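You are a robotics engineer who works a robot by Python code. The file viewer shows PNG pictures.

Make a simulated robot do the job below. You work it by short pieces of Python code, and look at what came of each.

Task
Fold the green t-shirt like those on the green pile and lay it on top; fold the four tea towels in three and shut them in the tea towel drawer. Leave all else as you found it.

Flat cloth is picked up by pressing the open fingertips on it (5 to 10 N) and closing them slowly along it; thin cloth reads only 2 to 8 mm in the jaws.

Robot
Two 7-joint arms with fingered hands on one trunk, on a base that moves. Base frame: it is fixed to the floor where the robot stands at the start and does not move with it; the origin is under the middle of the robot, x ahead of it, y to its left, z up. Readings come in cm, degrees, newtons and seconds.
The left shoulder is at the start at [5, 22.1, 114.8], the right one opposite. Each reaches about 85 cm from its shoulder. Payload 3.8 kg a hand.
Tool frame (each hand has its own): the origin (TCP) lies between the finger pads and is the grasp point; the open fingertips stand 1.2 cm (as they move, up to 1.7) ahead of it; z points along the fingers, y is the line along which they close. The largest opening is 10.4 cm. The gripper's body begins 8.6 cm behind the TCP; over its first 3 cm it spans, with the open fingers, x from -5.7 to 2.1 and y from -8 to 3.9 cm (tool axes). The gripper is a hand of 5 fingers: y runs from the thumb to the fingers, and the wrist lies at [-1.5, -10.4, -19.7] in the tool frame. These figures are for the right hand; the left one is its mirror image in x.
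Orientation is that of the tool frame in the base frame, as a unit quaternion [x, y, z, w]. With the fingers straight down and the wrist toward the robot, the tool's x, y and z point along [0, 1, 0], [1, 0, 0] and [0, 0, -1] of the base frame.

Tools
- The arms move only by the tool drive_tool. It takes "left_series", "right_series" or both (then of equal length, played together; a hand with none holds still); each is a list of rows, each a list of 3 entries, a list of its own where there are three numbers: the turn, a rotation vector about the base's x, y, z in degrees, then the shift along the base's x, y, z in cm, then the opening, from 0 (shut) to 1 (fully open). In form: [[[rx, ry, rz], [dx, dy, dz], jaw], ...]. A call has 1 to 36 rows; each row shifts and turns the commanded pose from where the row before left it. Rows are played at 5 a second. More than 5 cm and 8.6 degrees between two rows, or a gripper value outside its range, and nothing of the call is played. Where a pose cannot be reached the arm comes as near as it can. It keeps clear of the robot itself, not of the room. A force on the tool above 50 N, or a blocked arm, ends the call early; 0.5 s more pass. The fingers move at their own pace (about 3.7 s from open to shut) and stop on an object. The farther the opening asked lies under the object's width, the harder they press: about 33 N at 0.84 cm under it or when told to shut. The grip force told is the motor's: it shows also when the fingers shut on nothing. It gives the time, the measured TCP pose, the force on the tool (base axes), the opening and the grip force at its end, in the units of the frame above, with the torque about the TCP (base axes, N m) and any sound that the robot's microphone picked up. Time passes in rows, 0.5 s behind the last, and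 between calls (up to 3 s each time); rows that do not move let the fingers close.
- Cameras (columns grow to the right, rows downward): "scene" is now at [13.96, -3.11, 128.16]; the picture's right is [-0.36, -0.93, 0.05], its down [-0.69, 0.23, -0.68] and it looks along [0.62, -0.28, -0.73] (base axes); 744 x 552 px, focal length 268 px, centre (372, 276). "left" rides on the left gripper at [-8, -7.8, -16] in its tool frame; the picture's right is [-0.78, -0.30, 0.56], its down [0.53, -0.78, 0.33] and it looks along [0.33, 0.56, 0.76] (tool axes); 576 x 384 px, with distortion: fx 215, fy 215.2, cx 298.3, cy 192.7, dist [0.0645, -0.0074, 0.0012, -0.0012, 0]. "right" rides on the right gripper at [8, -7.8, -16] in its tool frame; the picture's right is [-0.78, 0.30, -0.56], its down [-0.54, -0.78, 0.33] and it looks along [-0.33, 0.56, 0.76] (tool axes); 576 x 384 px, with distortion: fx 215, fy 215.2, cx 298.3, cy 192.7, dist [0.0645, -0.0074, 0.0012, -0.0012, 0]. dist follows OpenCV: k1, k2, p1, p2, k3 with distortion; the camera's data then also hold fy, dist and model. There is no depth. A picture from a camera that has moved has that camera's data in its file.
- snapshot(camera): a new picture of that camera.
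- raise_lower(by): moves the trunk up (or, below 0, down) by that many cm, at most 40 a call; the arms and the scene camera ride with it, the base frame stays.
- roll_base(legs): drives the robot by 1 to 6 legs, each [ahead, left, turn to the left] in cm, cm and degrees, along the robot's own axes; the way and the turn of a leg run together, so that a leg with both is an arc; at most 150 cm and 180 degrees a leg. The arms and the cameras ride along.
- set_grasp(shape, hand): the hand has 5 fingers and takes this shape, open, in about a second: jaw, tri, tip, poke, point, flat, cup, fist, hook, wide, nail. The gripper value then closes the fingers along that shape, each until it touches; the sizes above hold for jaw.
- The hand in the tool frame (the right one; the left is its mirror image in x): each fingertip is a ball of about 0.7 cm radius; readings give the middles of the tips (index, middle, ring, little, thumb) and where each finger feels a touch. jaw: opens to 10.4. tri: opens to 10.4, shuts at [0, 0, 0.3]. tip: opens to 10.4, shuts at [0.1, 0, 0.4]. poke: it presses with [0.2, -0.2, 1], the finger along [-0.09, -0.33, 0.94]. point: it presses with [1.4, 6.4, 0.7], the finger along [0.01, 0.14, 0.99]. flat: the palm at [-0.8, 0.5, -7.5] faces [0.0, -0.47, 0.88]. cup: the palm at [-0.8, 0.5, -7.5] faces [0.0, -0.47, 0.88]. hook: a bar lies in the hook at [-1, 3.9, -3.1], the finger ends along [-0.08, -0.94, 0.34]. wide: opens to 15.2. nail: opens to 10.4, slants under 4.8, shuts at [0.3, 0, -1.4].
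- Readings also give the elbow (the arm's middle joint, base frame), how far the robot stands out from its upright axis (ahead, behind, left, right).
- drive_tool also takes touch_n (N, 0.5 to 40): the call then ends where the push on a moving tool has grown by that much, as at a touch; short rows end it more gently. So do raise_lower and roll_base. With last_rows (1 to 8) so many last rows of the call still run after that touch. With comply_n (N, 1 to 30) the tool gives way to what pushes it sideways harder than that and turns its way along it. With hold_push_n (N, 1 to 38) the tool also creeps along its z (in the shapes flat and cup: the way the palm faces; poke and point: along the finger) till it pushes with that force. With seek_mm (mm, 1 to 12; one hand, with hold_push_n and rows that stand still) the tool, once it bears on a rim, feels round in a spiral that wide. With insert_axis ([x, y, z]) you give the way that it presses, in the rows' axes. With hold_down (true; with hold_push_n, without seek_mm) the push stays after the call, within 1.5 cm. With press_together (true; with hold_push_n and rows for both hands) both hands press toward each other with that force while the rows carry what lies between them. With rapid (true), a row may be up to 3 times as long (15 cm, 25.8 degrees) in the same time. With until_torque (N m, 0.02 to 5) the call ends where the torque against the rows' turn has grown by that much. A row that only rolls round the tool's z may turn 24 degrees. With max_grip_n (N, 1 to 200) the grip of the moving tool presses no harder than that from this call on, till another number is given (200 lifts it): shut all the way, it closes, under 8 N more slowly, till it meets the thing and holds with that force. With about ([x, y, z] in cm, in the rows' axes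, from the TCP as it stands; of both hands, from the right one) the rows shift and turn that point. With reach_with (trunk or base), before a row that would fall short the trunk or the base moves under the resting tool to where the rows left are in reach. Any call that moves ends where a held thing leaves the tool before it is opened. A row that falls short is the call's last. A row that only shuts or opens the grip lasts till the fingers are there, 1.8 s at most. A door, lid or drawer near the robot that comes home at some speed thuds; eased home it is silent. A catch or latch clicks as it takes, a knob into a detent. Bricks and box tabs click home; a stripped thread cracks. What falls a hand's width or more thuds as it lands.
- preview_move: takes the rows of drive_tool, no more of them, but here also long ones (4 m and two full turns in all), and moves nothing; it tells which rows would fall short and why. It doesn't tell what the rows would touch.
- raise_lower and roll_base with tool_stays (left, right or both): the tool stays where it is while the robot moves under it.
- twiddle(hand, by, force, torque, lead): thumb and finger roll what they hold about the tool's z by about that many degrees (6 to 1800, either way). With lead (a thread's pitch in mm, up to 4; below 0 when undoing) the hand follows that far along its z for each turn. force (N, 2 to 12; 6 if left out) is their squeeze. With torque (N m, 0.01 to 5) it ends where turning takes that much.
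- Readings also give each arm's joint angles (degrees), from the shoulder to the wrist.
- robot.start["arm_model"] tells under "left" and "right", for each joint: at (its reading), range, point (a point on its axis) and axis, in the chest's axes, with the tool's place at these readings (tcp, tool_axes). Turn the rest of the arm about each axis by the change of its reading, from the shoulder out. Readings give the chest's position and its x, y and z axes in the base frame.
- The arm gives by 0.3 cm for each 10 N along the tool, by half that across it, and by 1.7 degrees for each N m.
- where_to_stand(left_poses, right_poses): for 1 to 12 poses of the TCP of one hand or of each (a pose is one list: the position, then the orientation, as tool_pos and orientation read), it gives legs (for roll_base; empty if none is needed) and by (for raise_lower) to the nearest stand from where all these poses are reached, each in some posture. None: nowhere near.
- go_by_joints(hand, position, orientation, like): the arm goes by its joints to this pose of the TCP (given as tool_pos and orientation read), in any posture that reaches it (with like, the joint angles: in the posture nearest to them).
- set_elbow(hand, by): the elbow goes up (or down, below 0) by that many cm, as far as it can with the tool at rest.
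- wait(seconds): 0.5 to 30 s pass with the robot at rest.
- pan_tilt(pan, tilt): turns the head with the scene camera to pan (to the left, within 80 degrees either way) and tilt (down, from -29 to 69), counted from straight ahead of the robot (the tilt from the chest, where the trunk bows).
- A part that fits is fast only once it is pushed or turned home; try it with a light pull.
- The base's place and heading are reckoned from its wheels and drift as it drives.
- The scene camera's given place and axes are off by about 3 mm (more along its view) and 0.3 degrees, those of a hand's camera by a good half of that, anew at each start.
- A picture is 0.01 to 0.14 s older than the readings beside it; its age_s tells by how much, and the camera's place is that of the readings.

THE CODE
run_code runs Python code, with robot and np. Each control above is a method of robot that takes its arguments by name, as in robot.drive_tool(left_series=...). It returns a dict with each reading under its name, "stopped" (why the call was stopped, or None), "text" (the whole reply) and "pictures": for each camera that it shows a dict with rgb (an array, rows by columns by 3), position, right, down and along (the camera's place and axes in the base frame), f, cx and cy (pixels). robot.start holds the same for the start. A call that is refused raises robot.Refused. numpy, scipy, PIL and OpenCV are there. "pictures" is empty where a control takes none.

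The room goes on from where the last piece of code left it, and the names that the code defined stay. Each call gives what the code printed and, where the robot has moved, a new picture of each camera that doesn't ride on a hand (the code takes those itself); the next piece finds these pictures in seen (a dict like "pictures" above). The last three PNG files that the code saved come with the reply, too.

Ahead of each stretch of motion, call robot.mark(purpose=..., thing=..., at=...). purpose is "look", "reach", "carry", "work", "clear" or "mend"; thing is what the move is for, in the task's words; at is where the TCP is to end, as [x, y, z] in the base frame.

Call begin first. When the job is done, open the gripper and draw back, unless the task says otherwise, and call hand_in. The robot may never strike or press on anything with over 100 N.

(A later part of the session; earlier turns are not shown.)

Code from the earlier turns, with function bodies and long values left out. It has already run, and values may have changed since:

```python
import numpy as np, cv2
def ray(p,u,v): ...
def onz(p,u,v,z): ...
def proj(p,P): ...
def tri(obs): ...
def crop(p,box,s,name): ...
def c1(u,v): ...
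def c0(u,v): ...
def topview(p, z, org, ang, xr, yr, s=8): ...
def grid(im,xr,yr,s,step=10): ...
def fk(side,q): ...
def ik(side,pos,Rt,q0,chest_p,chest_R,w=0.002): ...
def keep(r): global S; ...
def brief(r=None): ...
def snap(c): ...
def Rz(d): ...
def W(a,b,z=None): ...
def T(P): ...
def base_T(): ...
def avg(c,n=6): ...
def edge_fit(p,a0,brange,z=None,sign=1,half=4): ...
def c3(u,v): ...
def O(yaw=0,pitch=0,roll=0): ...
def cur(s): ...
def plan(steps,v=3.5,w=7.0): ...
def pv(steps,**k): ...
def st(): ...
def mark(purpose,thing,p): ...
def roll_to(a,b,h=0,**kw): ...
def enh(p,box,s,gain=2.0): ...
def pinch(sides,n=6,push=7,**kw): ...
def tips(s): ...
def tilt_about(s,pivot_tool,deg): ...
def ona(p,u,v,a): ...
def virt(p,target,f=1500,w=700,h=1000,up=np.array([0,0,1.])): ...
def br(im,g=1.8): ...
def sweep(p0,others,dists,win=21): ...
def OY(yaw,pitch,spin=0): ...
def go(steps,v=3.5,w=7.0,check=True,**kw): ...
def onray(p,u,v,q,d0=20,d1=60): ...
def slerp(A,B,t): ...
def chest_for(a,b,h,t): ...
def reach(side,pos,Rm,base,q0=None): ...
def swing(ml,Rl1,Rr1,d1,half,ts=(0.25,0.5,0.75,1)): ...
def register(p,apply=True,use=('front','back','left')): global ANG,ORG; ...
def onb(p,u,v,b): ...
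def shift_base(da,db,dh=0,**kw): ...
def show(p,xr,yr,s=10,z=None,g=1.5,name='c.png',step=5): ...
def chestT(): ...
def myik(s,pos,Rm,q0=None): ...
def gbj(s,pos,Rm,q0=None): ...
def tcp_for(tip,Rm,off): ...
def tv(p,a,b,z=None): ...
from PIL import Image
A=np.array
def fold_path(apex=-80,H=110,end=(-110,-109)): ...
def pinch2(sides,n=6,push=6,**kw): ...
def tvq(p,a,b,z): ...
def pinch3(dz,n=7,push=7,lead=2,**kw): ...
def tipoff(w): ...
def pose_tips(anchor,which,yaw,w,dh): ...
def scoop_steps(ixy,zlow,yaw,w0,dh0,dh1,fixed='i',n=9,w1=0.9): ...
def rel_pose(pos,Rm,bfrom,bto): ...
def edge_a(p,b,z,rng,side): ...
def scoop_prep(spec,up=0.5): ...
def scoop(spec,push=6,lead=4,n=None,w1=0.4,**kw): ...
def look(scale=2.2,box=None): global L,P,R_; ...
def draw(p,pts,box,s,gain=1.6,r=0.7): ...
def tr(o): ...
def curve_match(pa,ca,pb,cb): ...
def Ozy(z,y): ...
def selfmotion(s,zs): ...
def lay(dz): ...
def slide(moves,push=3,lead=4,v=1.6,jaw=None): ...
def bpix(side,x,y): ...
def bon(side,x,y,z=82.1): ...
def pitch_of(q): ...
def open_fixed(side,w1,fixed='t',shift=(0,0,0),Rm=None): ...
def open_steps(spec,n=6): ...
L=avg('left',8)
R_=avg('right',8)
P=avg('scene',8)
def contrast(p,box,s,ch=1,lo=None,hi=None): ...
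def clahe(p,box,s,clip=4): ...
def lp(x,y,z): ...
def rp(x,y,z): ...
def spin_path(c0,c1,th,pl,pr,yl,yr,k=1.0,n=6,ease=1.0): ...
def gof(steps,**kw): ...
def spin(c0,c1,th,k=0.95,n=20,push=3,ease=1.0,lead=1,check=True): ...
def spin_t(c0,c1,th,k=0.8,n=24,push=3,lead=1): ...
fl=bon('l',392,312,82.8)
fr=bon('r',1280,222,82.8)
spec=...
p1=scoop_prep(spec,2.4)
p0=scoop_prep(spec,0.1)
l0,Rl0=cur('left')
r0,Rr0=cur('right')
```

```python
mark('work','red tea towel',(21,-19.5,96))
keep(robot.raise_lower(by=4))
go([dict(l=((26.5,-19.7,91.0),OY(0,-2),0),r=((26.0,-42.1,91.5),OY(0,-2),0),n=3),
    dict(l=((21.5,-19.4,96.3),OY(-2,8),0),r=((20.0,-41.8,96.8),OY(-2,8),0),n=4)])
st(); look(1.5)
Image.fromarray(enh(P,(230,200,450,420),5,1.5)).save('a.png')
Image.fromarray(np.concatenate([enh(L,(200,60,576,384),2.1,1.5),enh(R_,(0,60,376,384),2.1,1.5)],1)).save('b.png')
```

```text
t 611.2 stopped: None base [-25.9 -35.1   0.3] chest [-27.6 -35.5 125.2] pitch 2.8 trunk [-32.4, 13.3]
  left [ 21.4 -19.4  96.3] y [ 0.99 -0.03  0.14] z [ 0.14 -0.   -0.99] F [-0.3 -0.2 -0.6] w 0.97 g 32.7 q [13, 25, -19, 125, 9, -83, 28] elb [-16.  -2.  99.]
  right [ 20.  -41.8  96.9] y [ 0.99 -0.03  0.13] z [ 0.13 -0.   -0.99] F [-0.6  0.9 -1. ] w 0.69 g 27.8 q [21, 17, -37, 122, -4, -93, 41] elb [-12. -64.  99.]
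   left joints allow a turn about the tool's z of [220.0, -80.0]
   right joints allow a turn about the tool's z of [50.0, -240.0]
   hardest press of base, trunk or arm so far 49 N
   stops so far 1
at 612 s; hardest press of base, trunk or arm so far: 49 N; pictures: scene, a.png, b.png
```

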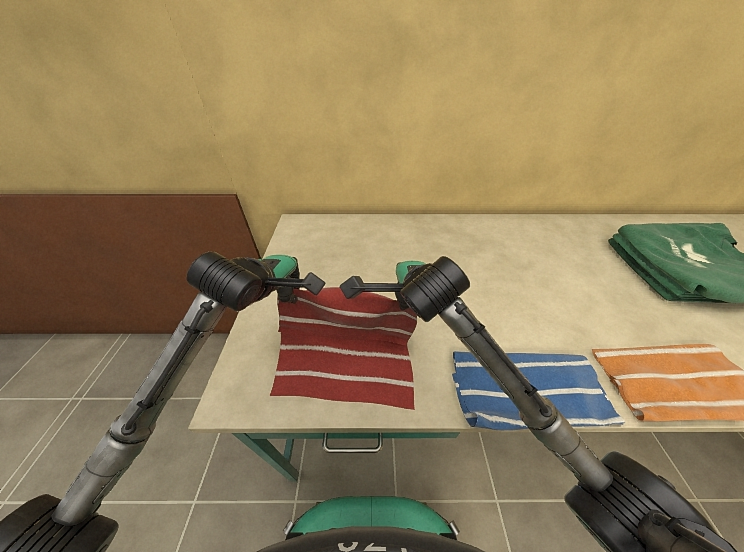

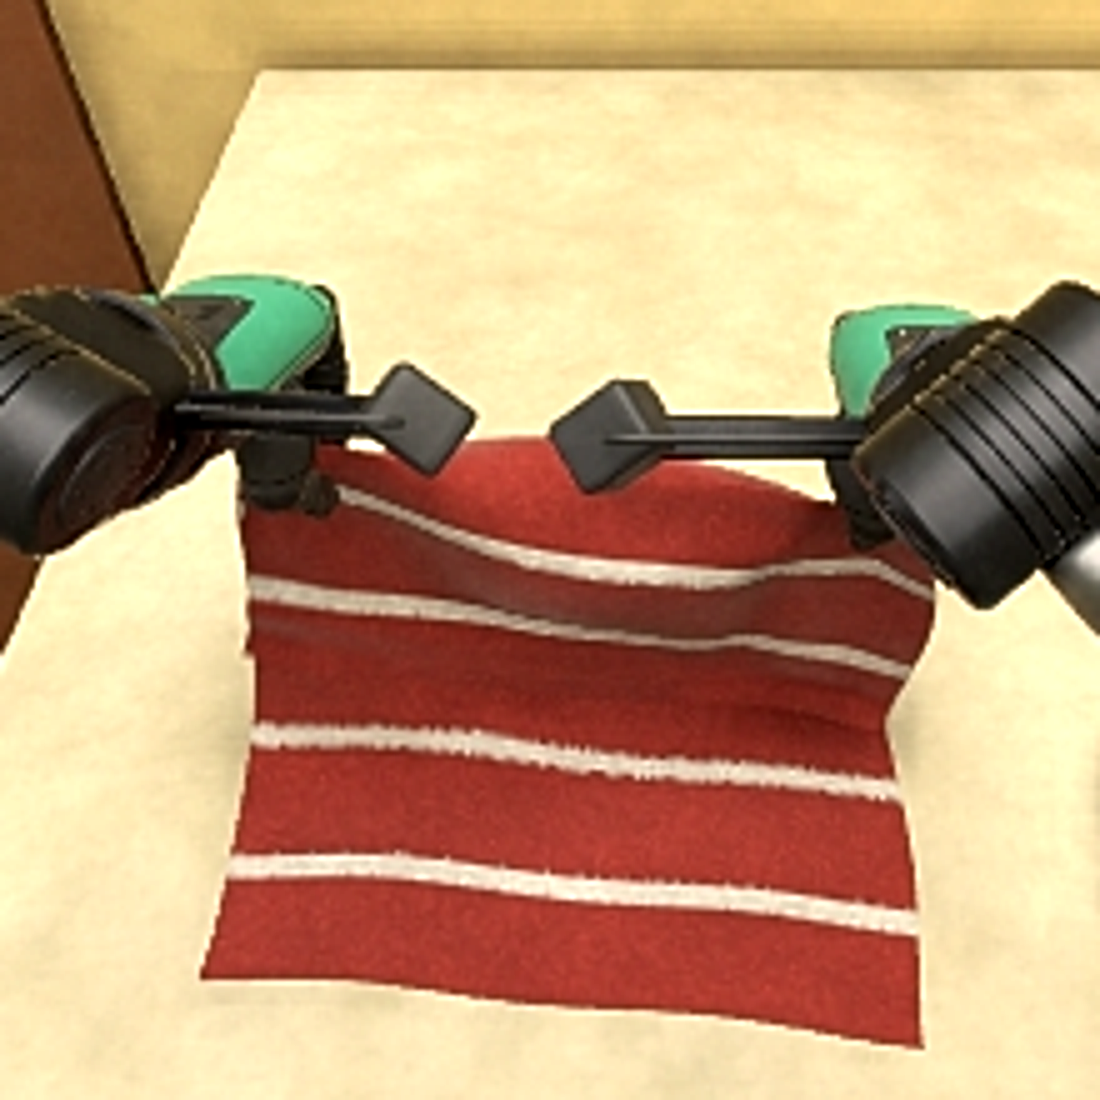

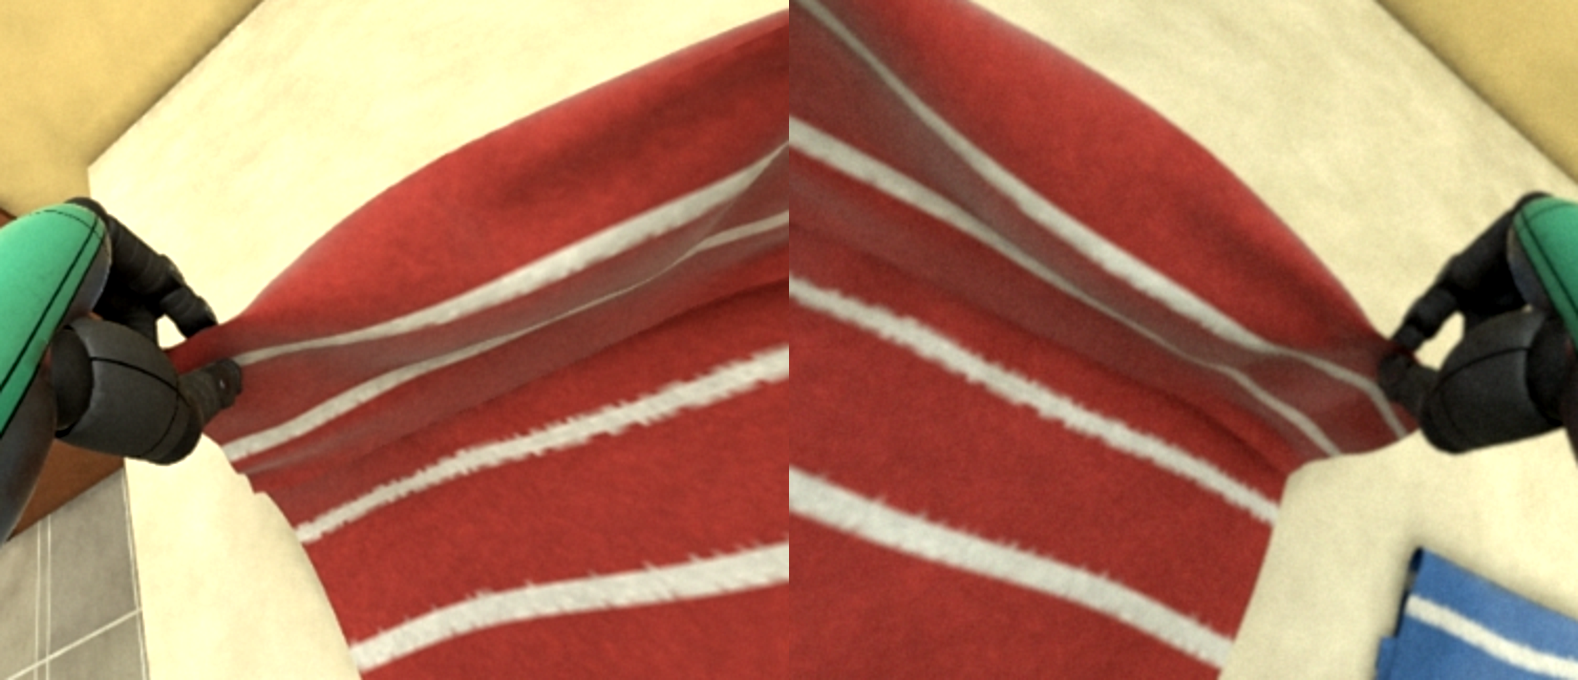

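```python
ne=[T(onz(P,u/5+230,v/5+200,82.0)).round(1) for u,v in[(202,977),(922,1048),(280,978),(845,1038)]]; print(ne)
al=ne[2][0]+0.6+4.3; ar=ne[3][0]+0.6+3.1; print(al,ar)
mark('work','red tea towel',(al,-19.3,85.2))
go([dict(l=((22.0,-19.3,95.3),OY(-2,10),0),r=((20.0,-41.7,96.0),OY(-2,10),0),n=1)])
shift_base(-6,0)
steps=[dict(l=((al+2.3,-19.0,90.2),OY(-2,19),0),r=((ar+2.5,-41.5,90.5),OY(-2,19),0),n=4),
    dict(l=((al,ne[0][1]-3.3,85.2),OY(-3,28),0),r=((ar,ne[1][1]+3.6,85.5),OY(-3,28),0),n=4)]
go(steps)
st(); look(1.5)
show(P,(-10,40),(-75,0),14);
```

```text
[array([  6.3, -14.4,  82. ]), array([  3.6, -43.9,  82. ]), array([  6.3, -17.6,  82. ]), array([  4. , -40.9,  82. ])]
11.2 7.699999999999999
t 616.9 stopped: None base [-32.  -35.5   0. ] chest [-33.5 -35.5 125.2] pitch 2.8 trunk [-32.3, 13.3]
  left [ 11.3 -17.8  85.3] y [ 0.88 -0.05  0.47] z [ 0.47 -0.03 -0.88] F [ 0.1 -0.1 -0.4] w 0.73 g 33.1 q [-19, 25, -16, 122, -21, -35, 42] elb [-37.  -2.  99.]
  right [  7.7 -40.3  85.5] y [ 0.88 -0.04  0.47] z [ 0.47 -0.02 -0.88] F [-0.3  1.  -0.3] w 0.69 g 27.8 q [-1, 26, -52, 119, -47, -65, 71] elb [-29. -68.  98.]
   left joints allow a turn about the tool's z of [60.0, -30.0]
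   right joints allow a turn about the tool's z of [40.0, -320.0]
   hardest press of base, trunk or arm so far 49 N
   stops so far 1
at 617 s; hardest press of base, trunk or arm so far: 49 N; pictures: scene, b.png, c.png
```

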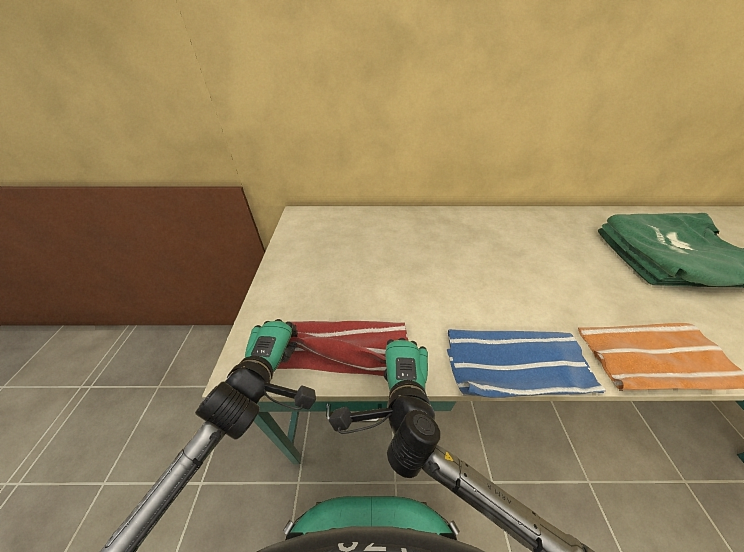

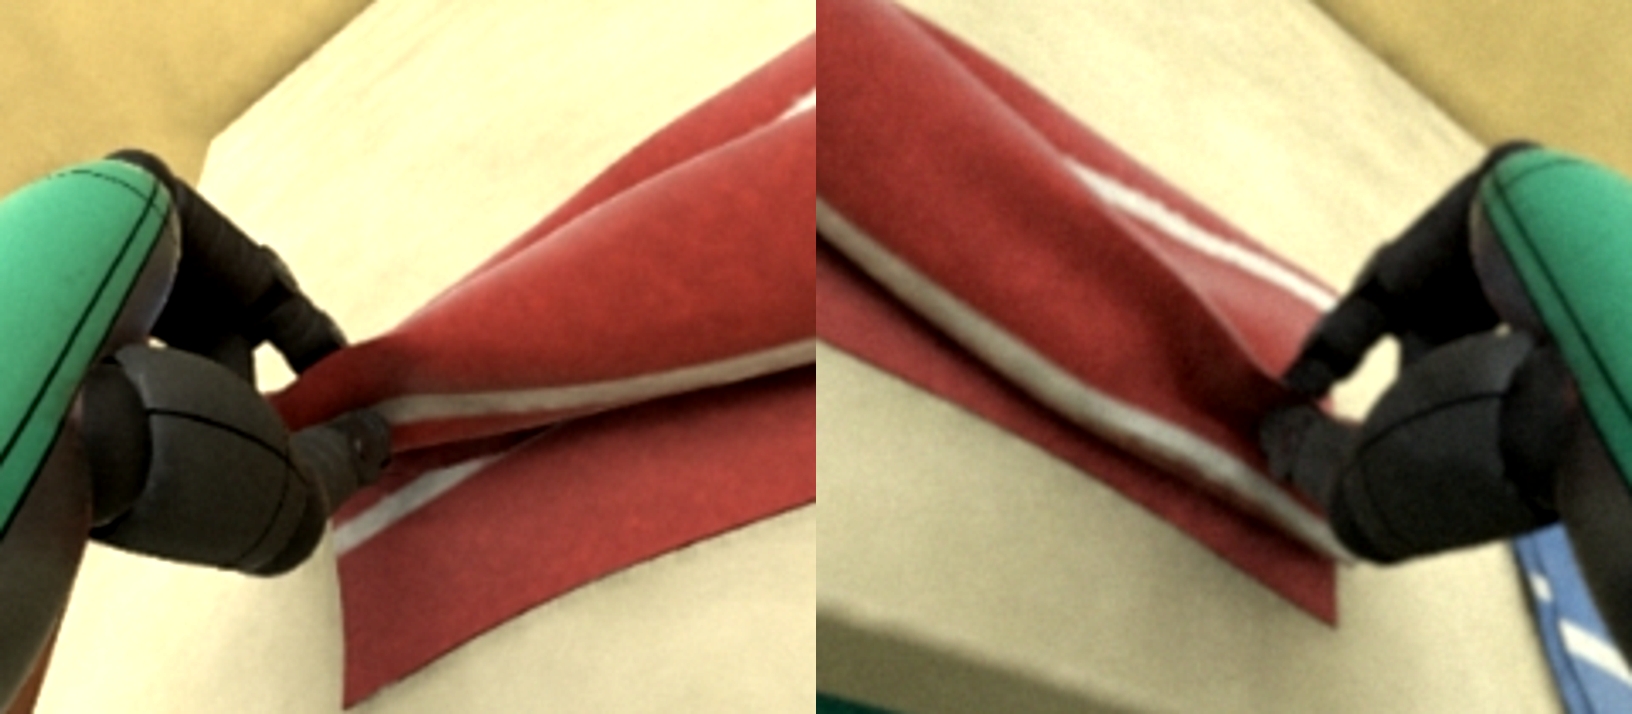

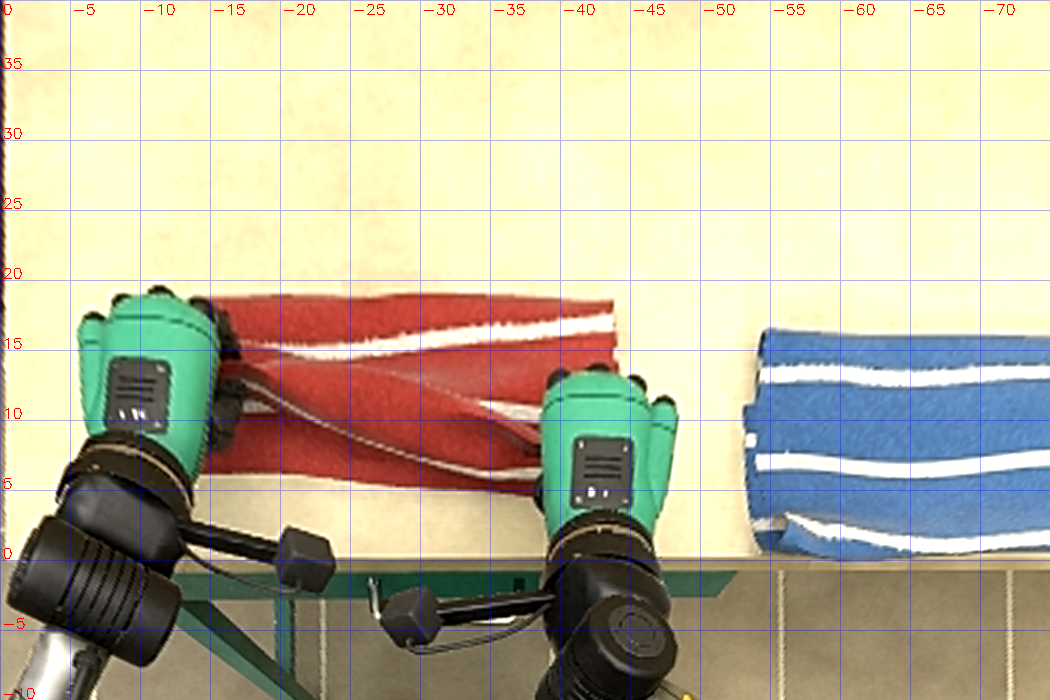

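```python
mark('mend','red tea towel',(14,-18.2,85.2))
go([dict(l=((16.0,-18.2,89.7),OY(-4,20),0),r=((12.0,-40.3,91.0),OY(-4,20),0),n=3),
    dict(l=((21.3,-18.5,88.8),OY(-5,16),0),r=((17.5,-40.4,92.0),OY(-5,16),0),n=3),
    dict(l=((18.0,-18.4,87.8),OY(-5,22),0),r=((12.5,-40.2,90.5),OY(-5,22),0),n=3),
    dict(l=((14.0,-18.2,85.3),OY(-4,30),0),r=((8.2,-40.1,85.5),OY(-4,30),0),n=3)])
st(); look(1.5)
show(P,(-10,40),(-75,0),14);
```

```text
t 620.3 stopped: None base [-32.  -35.5   0. ] chest [-33.6 -35.5 125.2] pitch 2.7 trunk [-32.3, 13.3]
  left [ 13.9 -18.2  85.3] y [ 0.86 -0.06  0.5 ] z [ 0.5  -0.03 -0.87] F [ 0.4  0.1 -0.5] w 0.71 g 32.3 q [-15, 24, -16, 118, -21, -33, 41] elb [-35.  -2.  98.]
  right [  8.1 -40.1  85.5] y [ 0.86 -0.06  0.5 ] z [ 0.5  -0.04 -0.86] F [-0.2  0.9 -0.5] w 0.69 g 27.8 q [0, 24, -53, 116, -51, -66, 73] elb [-29. -67.  97.]
   left joints allow a turn about the tool's z of [60.0, -30.0]
   right joints allow a turn about the tool's z of [40.0, -320.0]
   hardest press of base, trunk or arm so far 49 N
   stops so far 1
at 620 s; hardest press of base, trunk or arm so far: 49 N; pictures: scene, b.png, c.png
```

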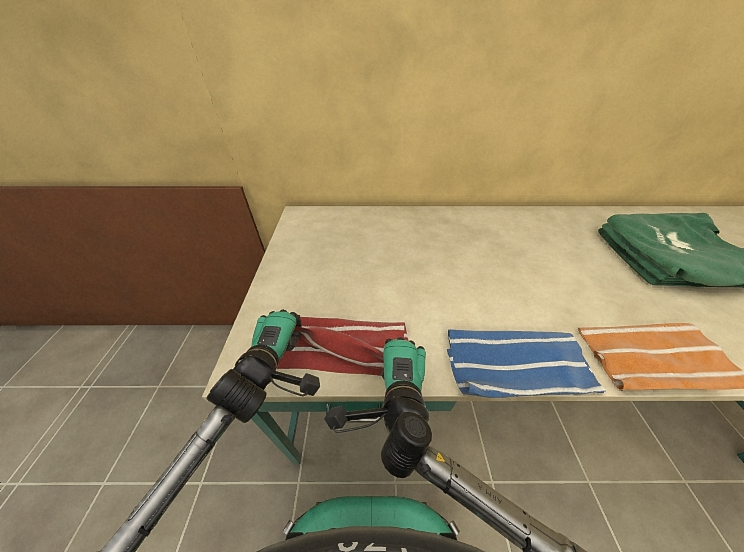

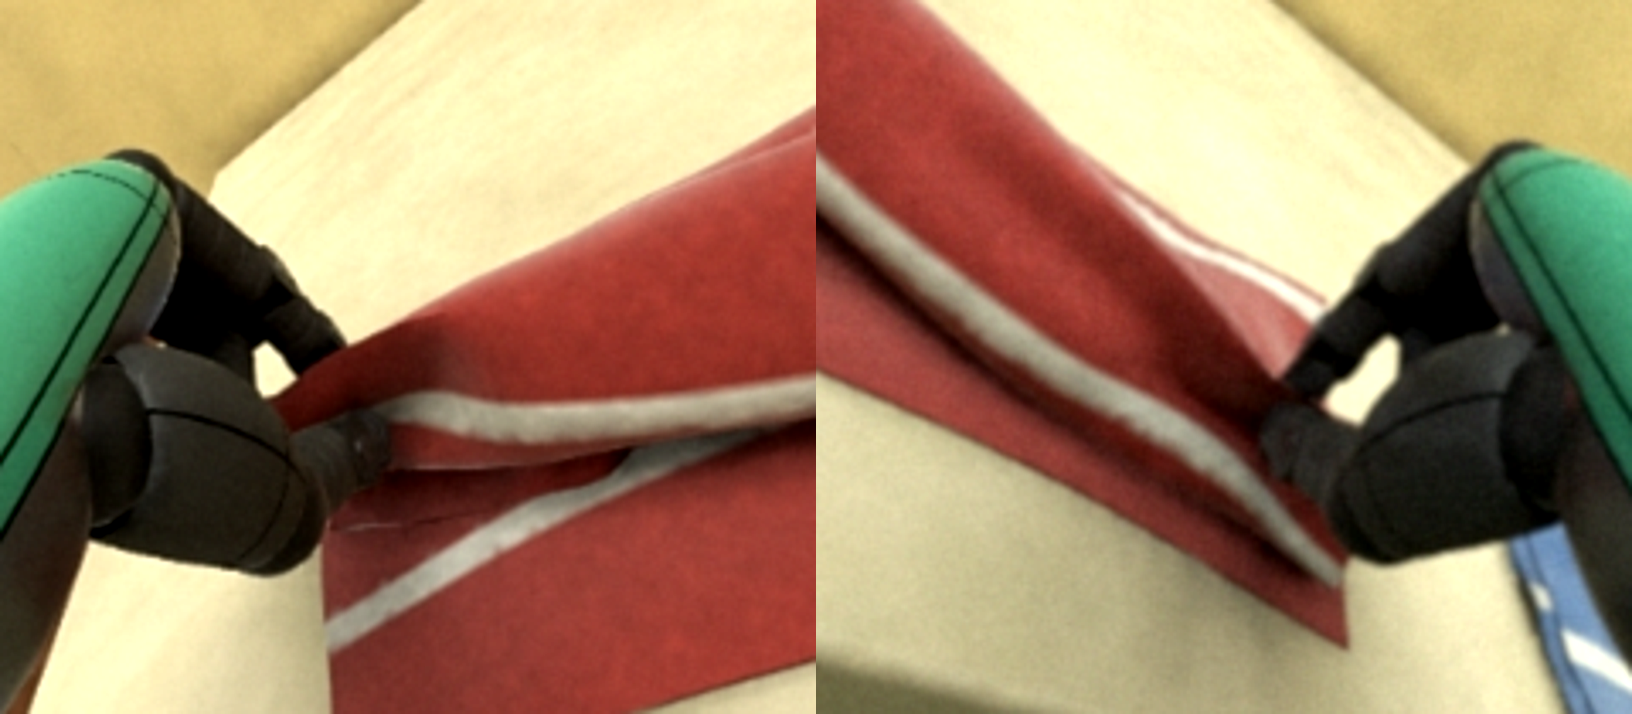

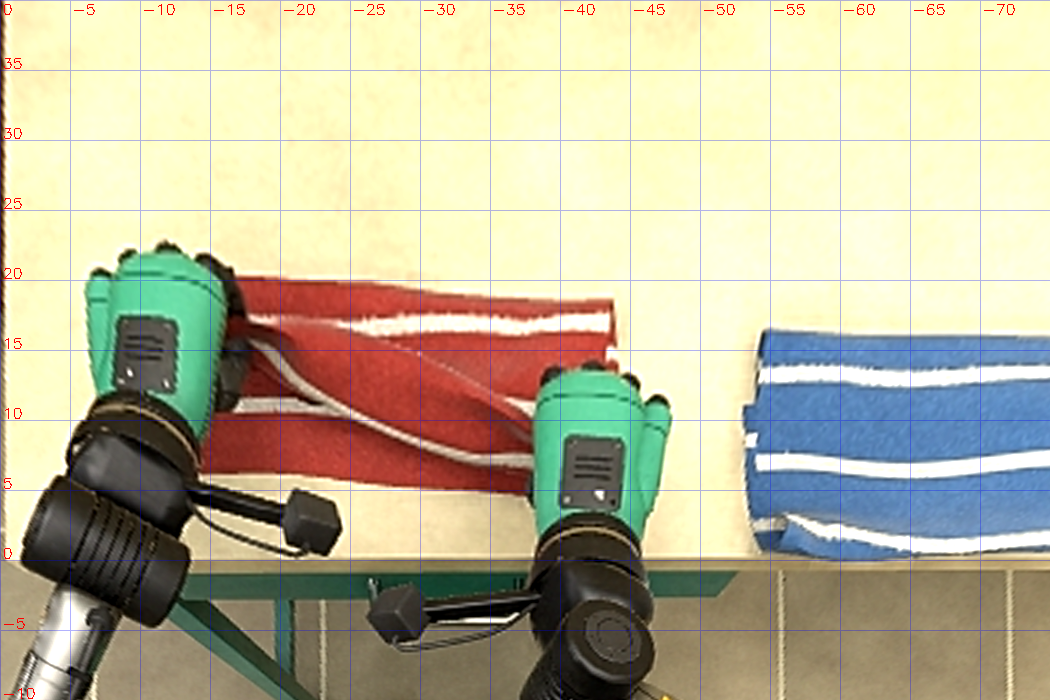

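```python
mark('clear','red tea towel',(10,-18,87))
go(open_steps({'left':(6.0,'t',(-6.5,0,0.0),OY(-4,20)),'right':(5.0,'t',(-5.0,0,0.3),OY(-4,22))},n=9))
st(); print(tips('left')[[0,4]].round(1),tips('right')[[0,4]].round(1)); look(1.5)
show(P,(-10,40),(-75,0),14);
```

```text
t 622.7 stopped: None base [-32.  -35.5   0. ] chest [-33.5 -35.5 125.2] pitch 2.8 trunk [-32.3, 13.3]
  left [ 10.6 -18.4  86.6] y [ 0.94 -0.07  0.35] z [ 0.35 -0.02 -0.94] F [ 0.4 -0.1 -0.4] w 5.77 g 0.1 q [-15, 30, -18, 126, -9, -48, 37] elb [-35.   0. 100.]
  right [  5.7 -40.2  86.9] y [ 0.92 -0.06  0.38] z [ 0.38 -0.02 -0.93] F [-0.6  1.1 -0.8] w 4.61 g 0.1 q [-2, 24, -51, 124, -40, -72, 64] elb [-30. -68.  98.]
   left joints allow a turn about the tool's z of [280.0, -40.0]
   right joints allow a turn about the tool's z of [40.0, -320.0]
   hardest press of base, trunk or arm so far 49 N
   stops so far 1
[[ 14.1 -18.7  87.4]
 [  7.3 -18.1  85.1]] [[  8.8 -40.3  87.7]
 [  2.8 -40.   85.3]]
at 623 s; hardest press of base, trunk or arm so far: 49 N; pictures: scene, b.png, c.png
```

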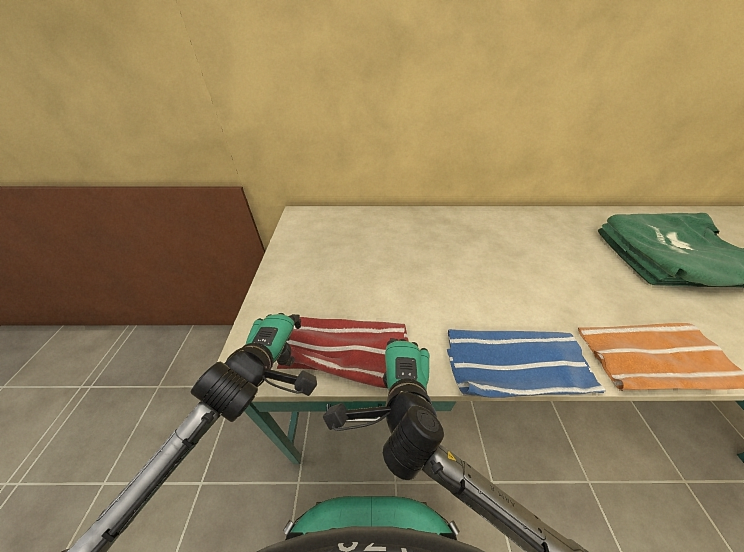

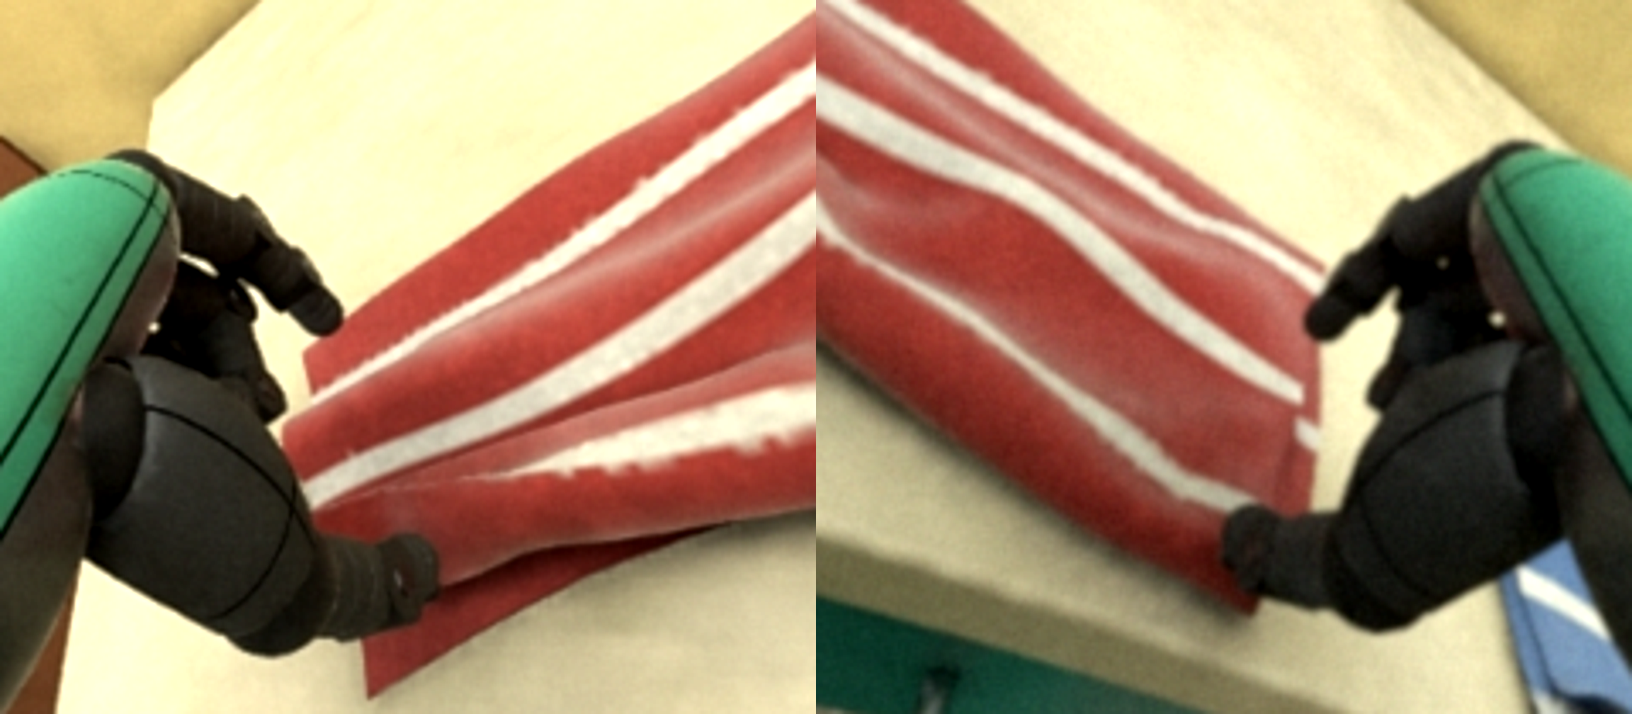

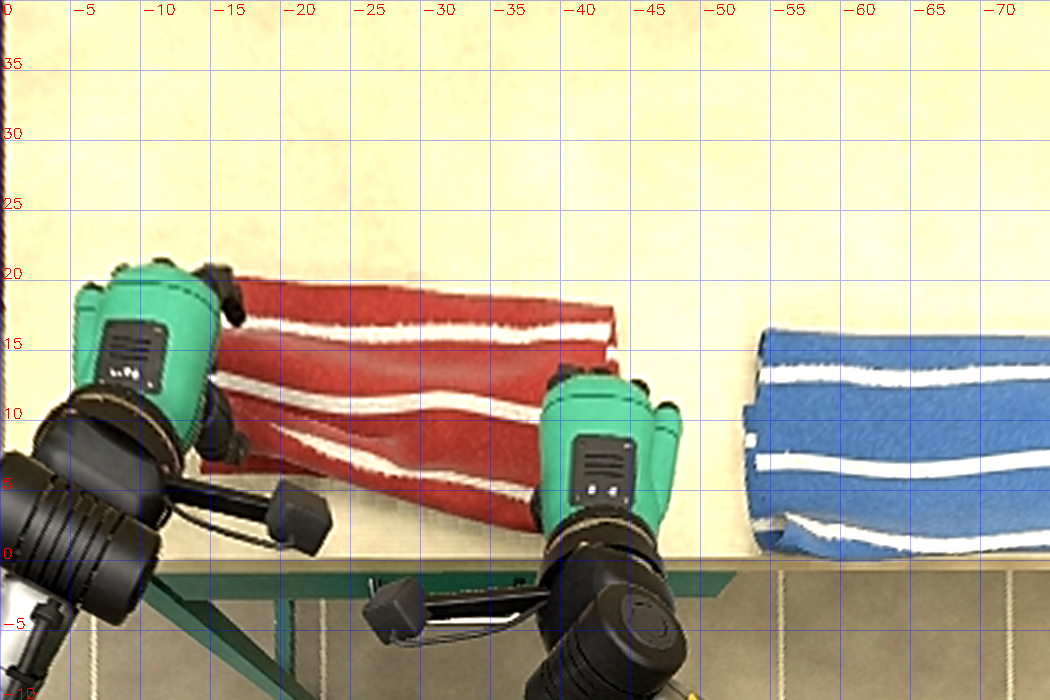

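```python
mark('work','red tea towel',(2,-18,86))
def by_tip(which,pos,w,Rm):
    oi,ot=tipoff(w); return (A(pos)-Rm@(oi if which=='i' else ot),Rm,w/10.4)
r0,Rr0=cur('right')
go([dict(l=by_tip('i',(11.8,-18.3,85.6),5.8,OY(-4,4)),r=(r0+[-2,0,1],Rr0,None),n=3)])
look(1.5); Image.open('b.png').save('a.png')
go([dict(l=by_tip('i',(6.0,-18.0,85.0),5.8,OY(-4,4)),r=(r0+[-3,0,4],Rr0,None),n=4)])
st(); print(tips('left')[[0,4]].round(1),tips('right')[[0,4]].round(1)); look(1.5)
show(P,(-10,40),(-75,0),14);
```

```text
t 625.1 stopped: None base [-32.  -35.5   0. ] chest [-33.6 -35.5 125.3] pitch 2.7 trunk [-32.3, 13.3]
  left [  2.3 -17.8  85.2] y [ 1.   -0.07  0.07] z [ 0.07 -0.01 -1.  ] F [ 0.2  0.2 -0.3] w 5.89 g 0.0 q [-21, 36, -17, 136, 1, -64, 36] elb [-37.   3. 102.]
  right [  2.6 -40.1  90.9] y [ 0.92 -0.06  0.38] z [ 0.38 -0.02 -0.93] F [-0.8  1.  -0.9] w 4.7 g 0.1 q [-5, 25, -53, 133, -42, -78, 60] elb [-31. -68.  98.]
   left joints allow a turn about the tool's z of [250.0, -60.0]
   right joints allow a turn about the tool's z of [40.0, -330.0]
   hardest press of base, trunk or arm so far 49 N
   stops so far 1
[[  5.8 -18.1  85.1]
 [ -1.4 -17.6  84.7]] [[  5.7 -40.3  91.7]
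 [ -0.3 -40.   89.3]]
at 625 s; hardest press of base, trunk or arm so far: 49 N; pictures: scene, a.png, b.png, c.png
```

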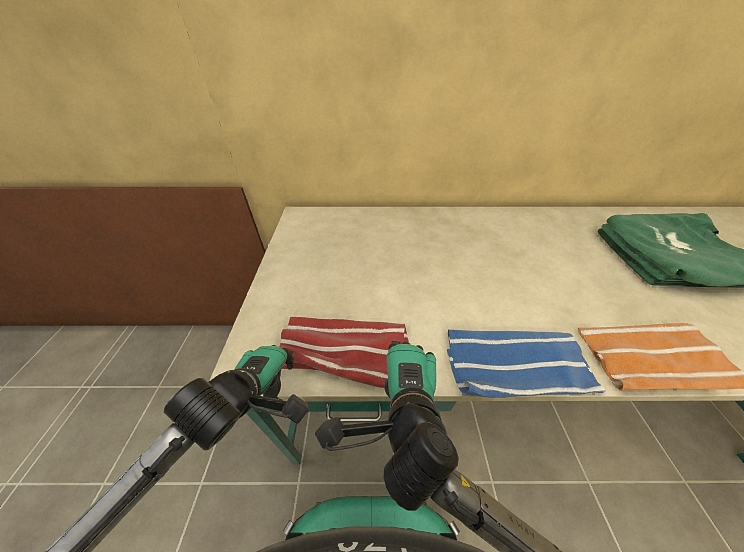

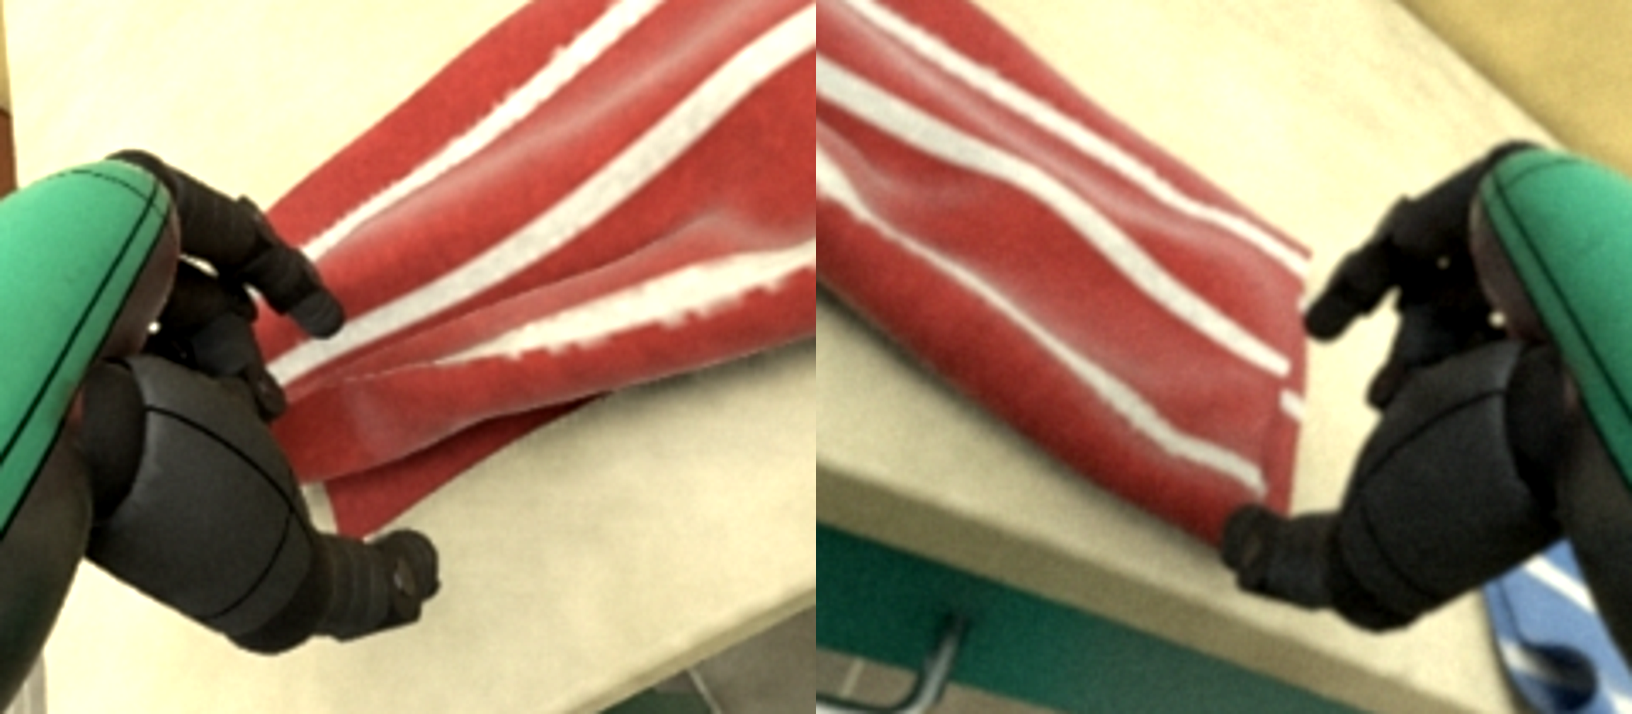

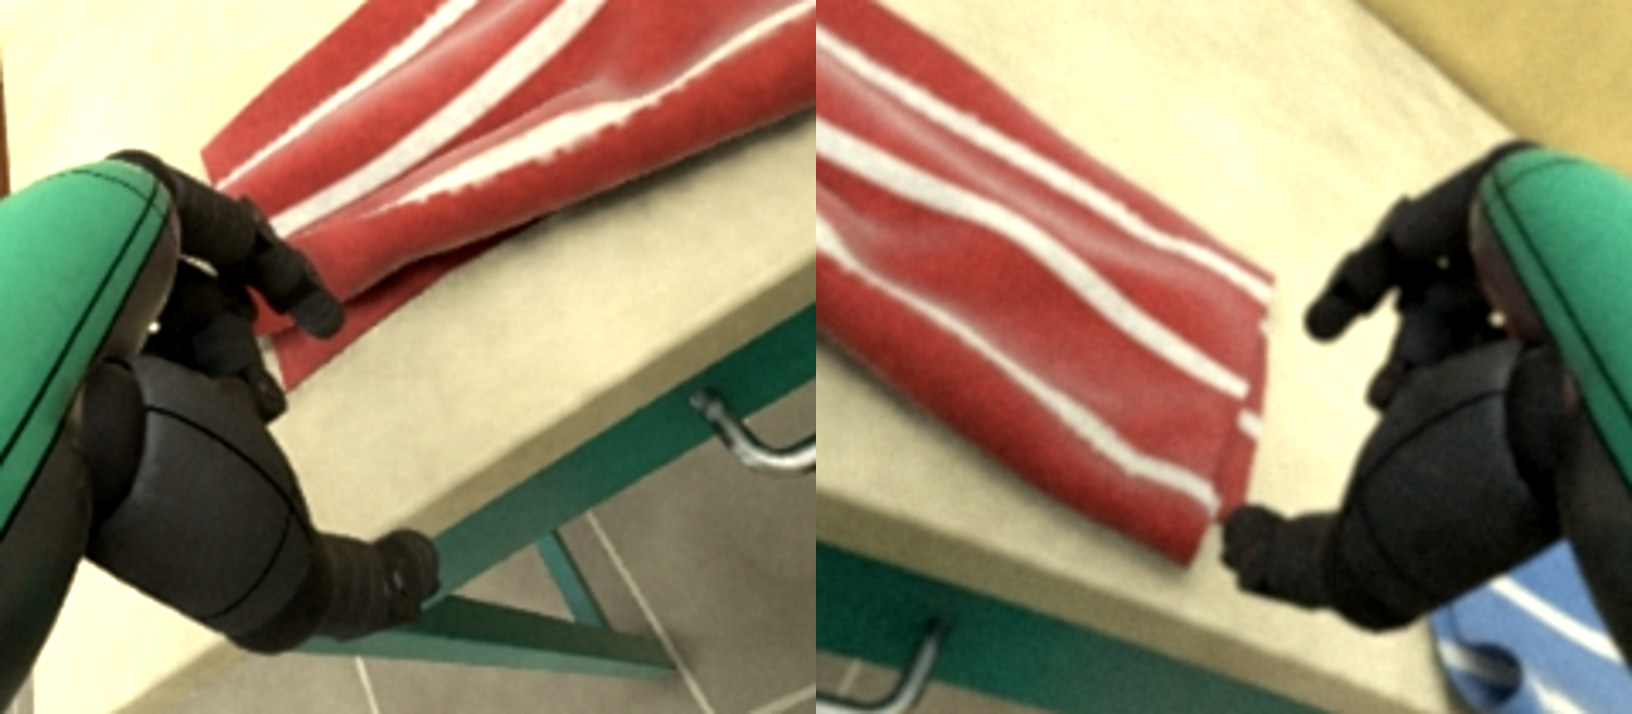

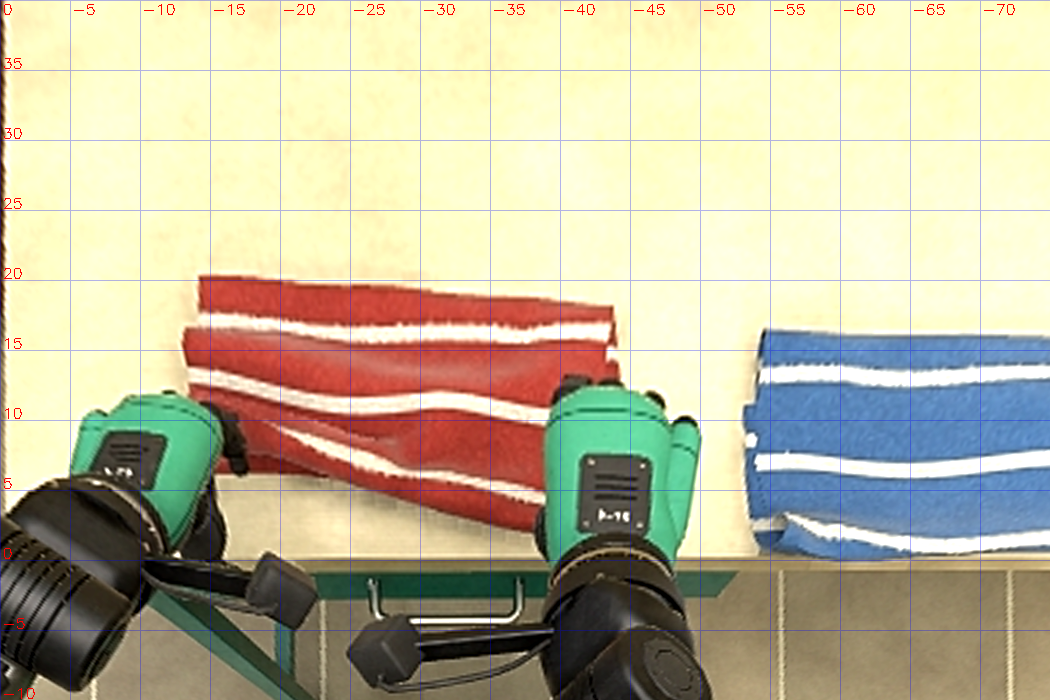

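```python
for z in (83.0,83.6,84.2):
    print(z,bon('l',335,226,z),bon('l',385,275,z),bon('l',300,214,z),bon('l',360,215,z), T(onz(P,301,354,z)).round(1))
Image.fromarray(enh(P,(265,305,415,400),8,1.7)).save('a.png')
Image.fromarray(enh(L,(240,130,400,240),7,1.7)).save('b.png')
Image.fromarray(enh(R_,(30,30,290,260),4,1.7)).save('c.png')
```

```text
83.0 [ 10.4 -18.8  83. ] [  7.3 -19.6  83. ] [ 12.  -17.8  83. ] [ 10.  -19.8  83. ] [  9.3 -19.2  83. ]
83.6 [  9.8 -19.   83.6] [  6.8 -19.8  83.6] [ 11.3 -18.   83.6] [  9.5 -20.   83.6] [  9.  -19.4  83.6]
84.2 [  9.2 -19.2  84.2] [  6.3 -20.   84.2] [ 10.7 -18.3  84.2] [  8.9 -20.1  84.2] [  8.6 -19.6  84.2]
at 625 s; hardest press of base, trunk or arm so far: 49 N; pictures: a.png, b.png, c.png
```

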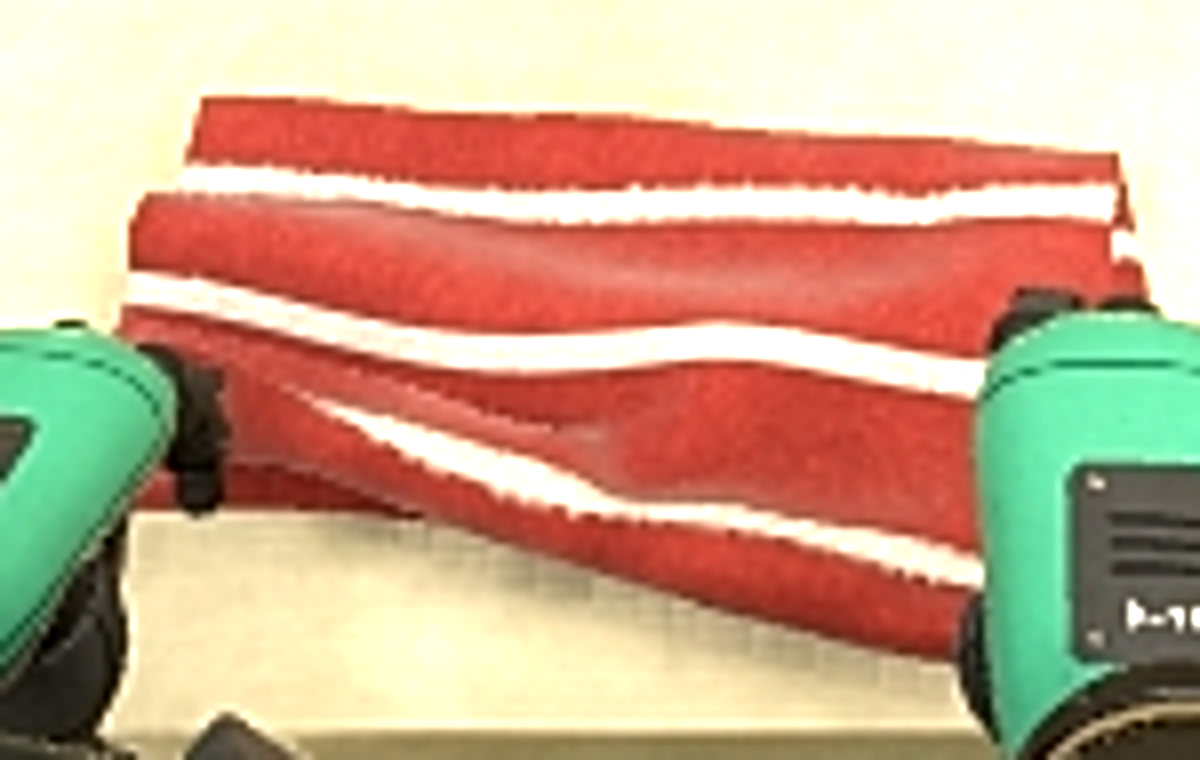

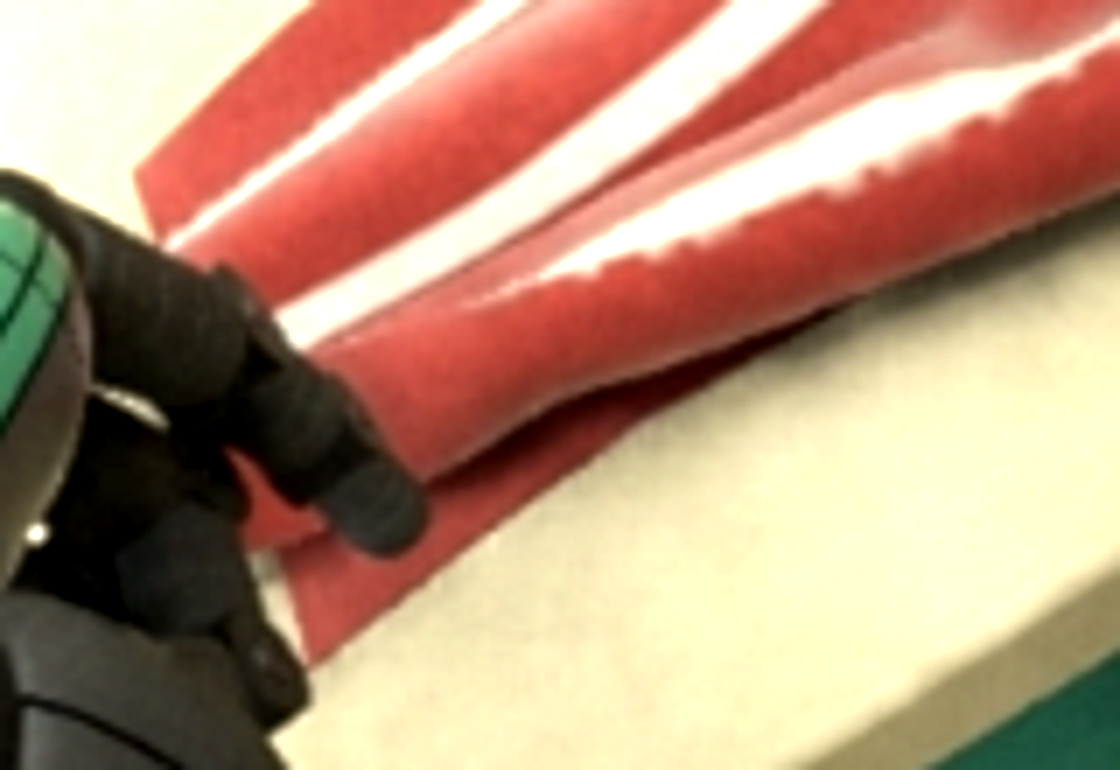

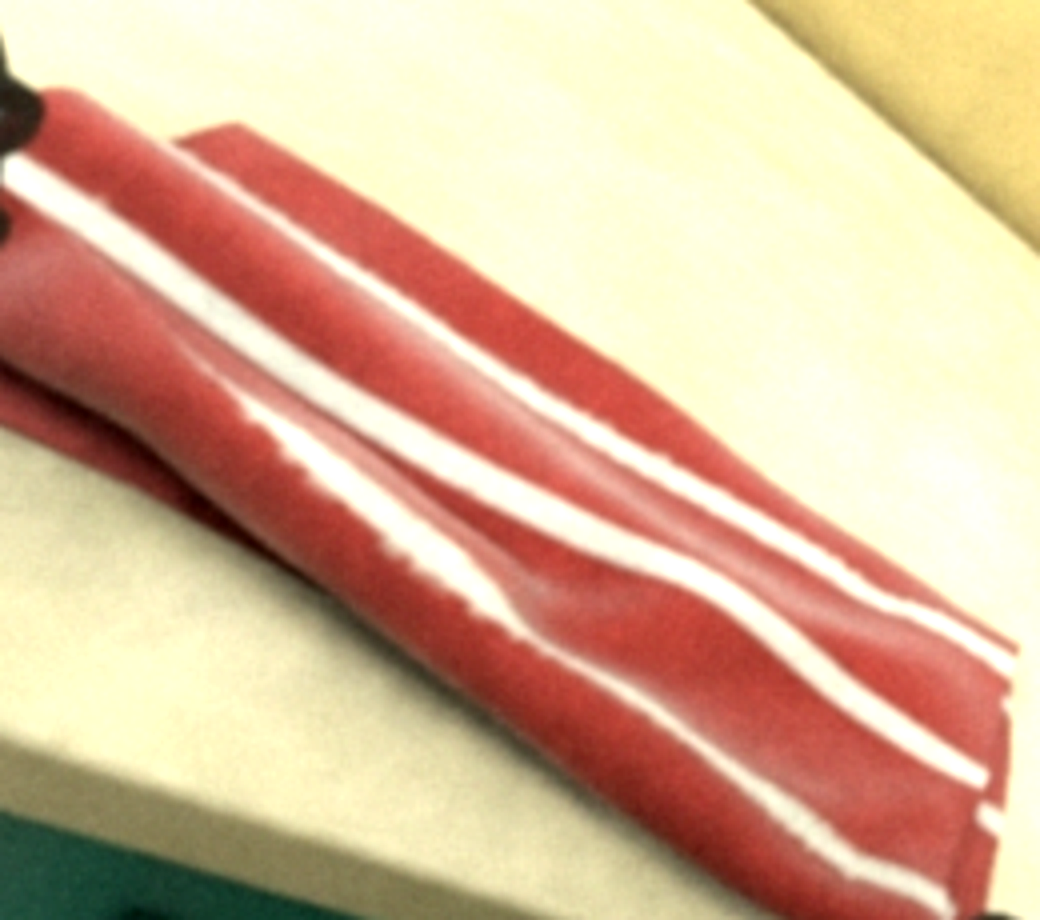

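```python
Image.fromarray(enh(P,(290,390,470,440),8,2.2)).save('a.png')
Image.fromarray(enh(L,(360,170,576,330),6,2.2)).save('b.png')
Image.fromarray(enh(R_,(0,200,260,384),5,2.2)).save('c.png')
```

```text
at 625 s; hardest press of base, trunk or arm so far: 49 N; pictures: a.png, b.png, c.png
```

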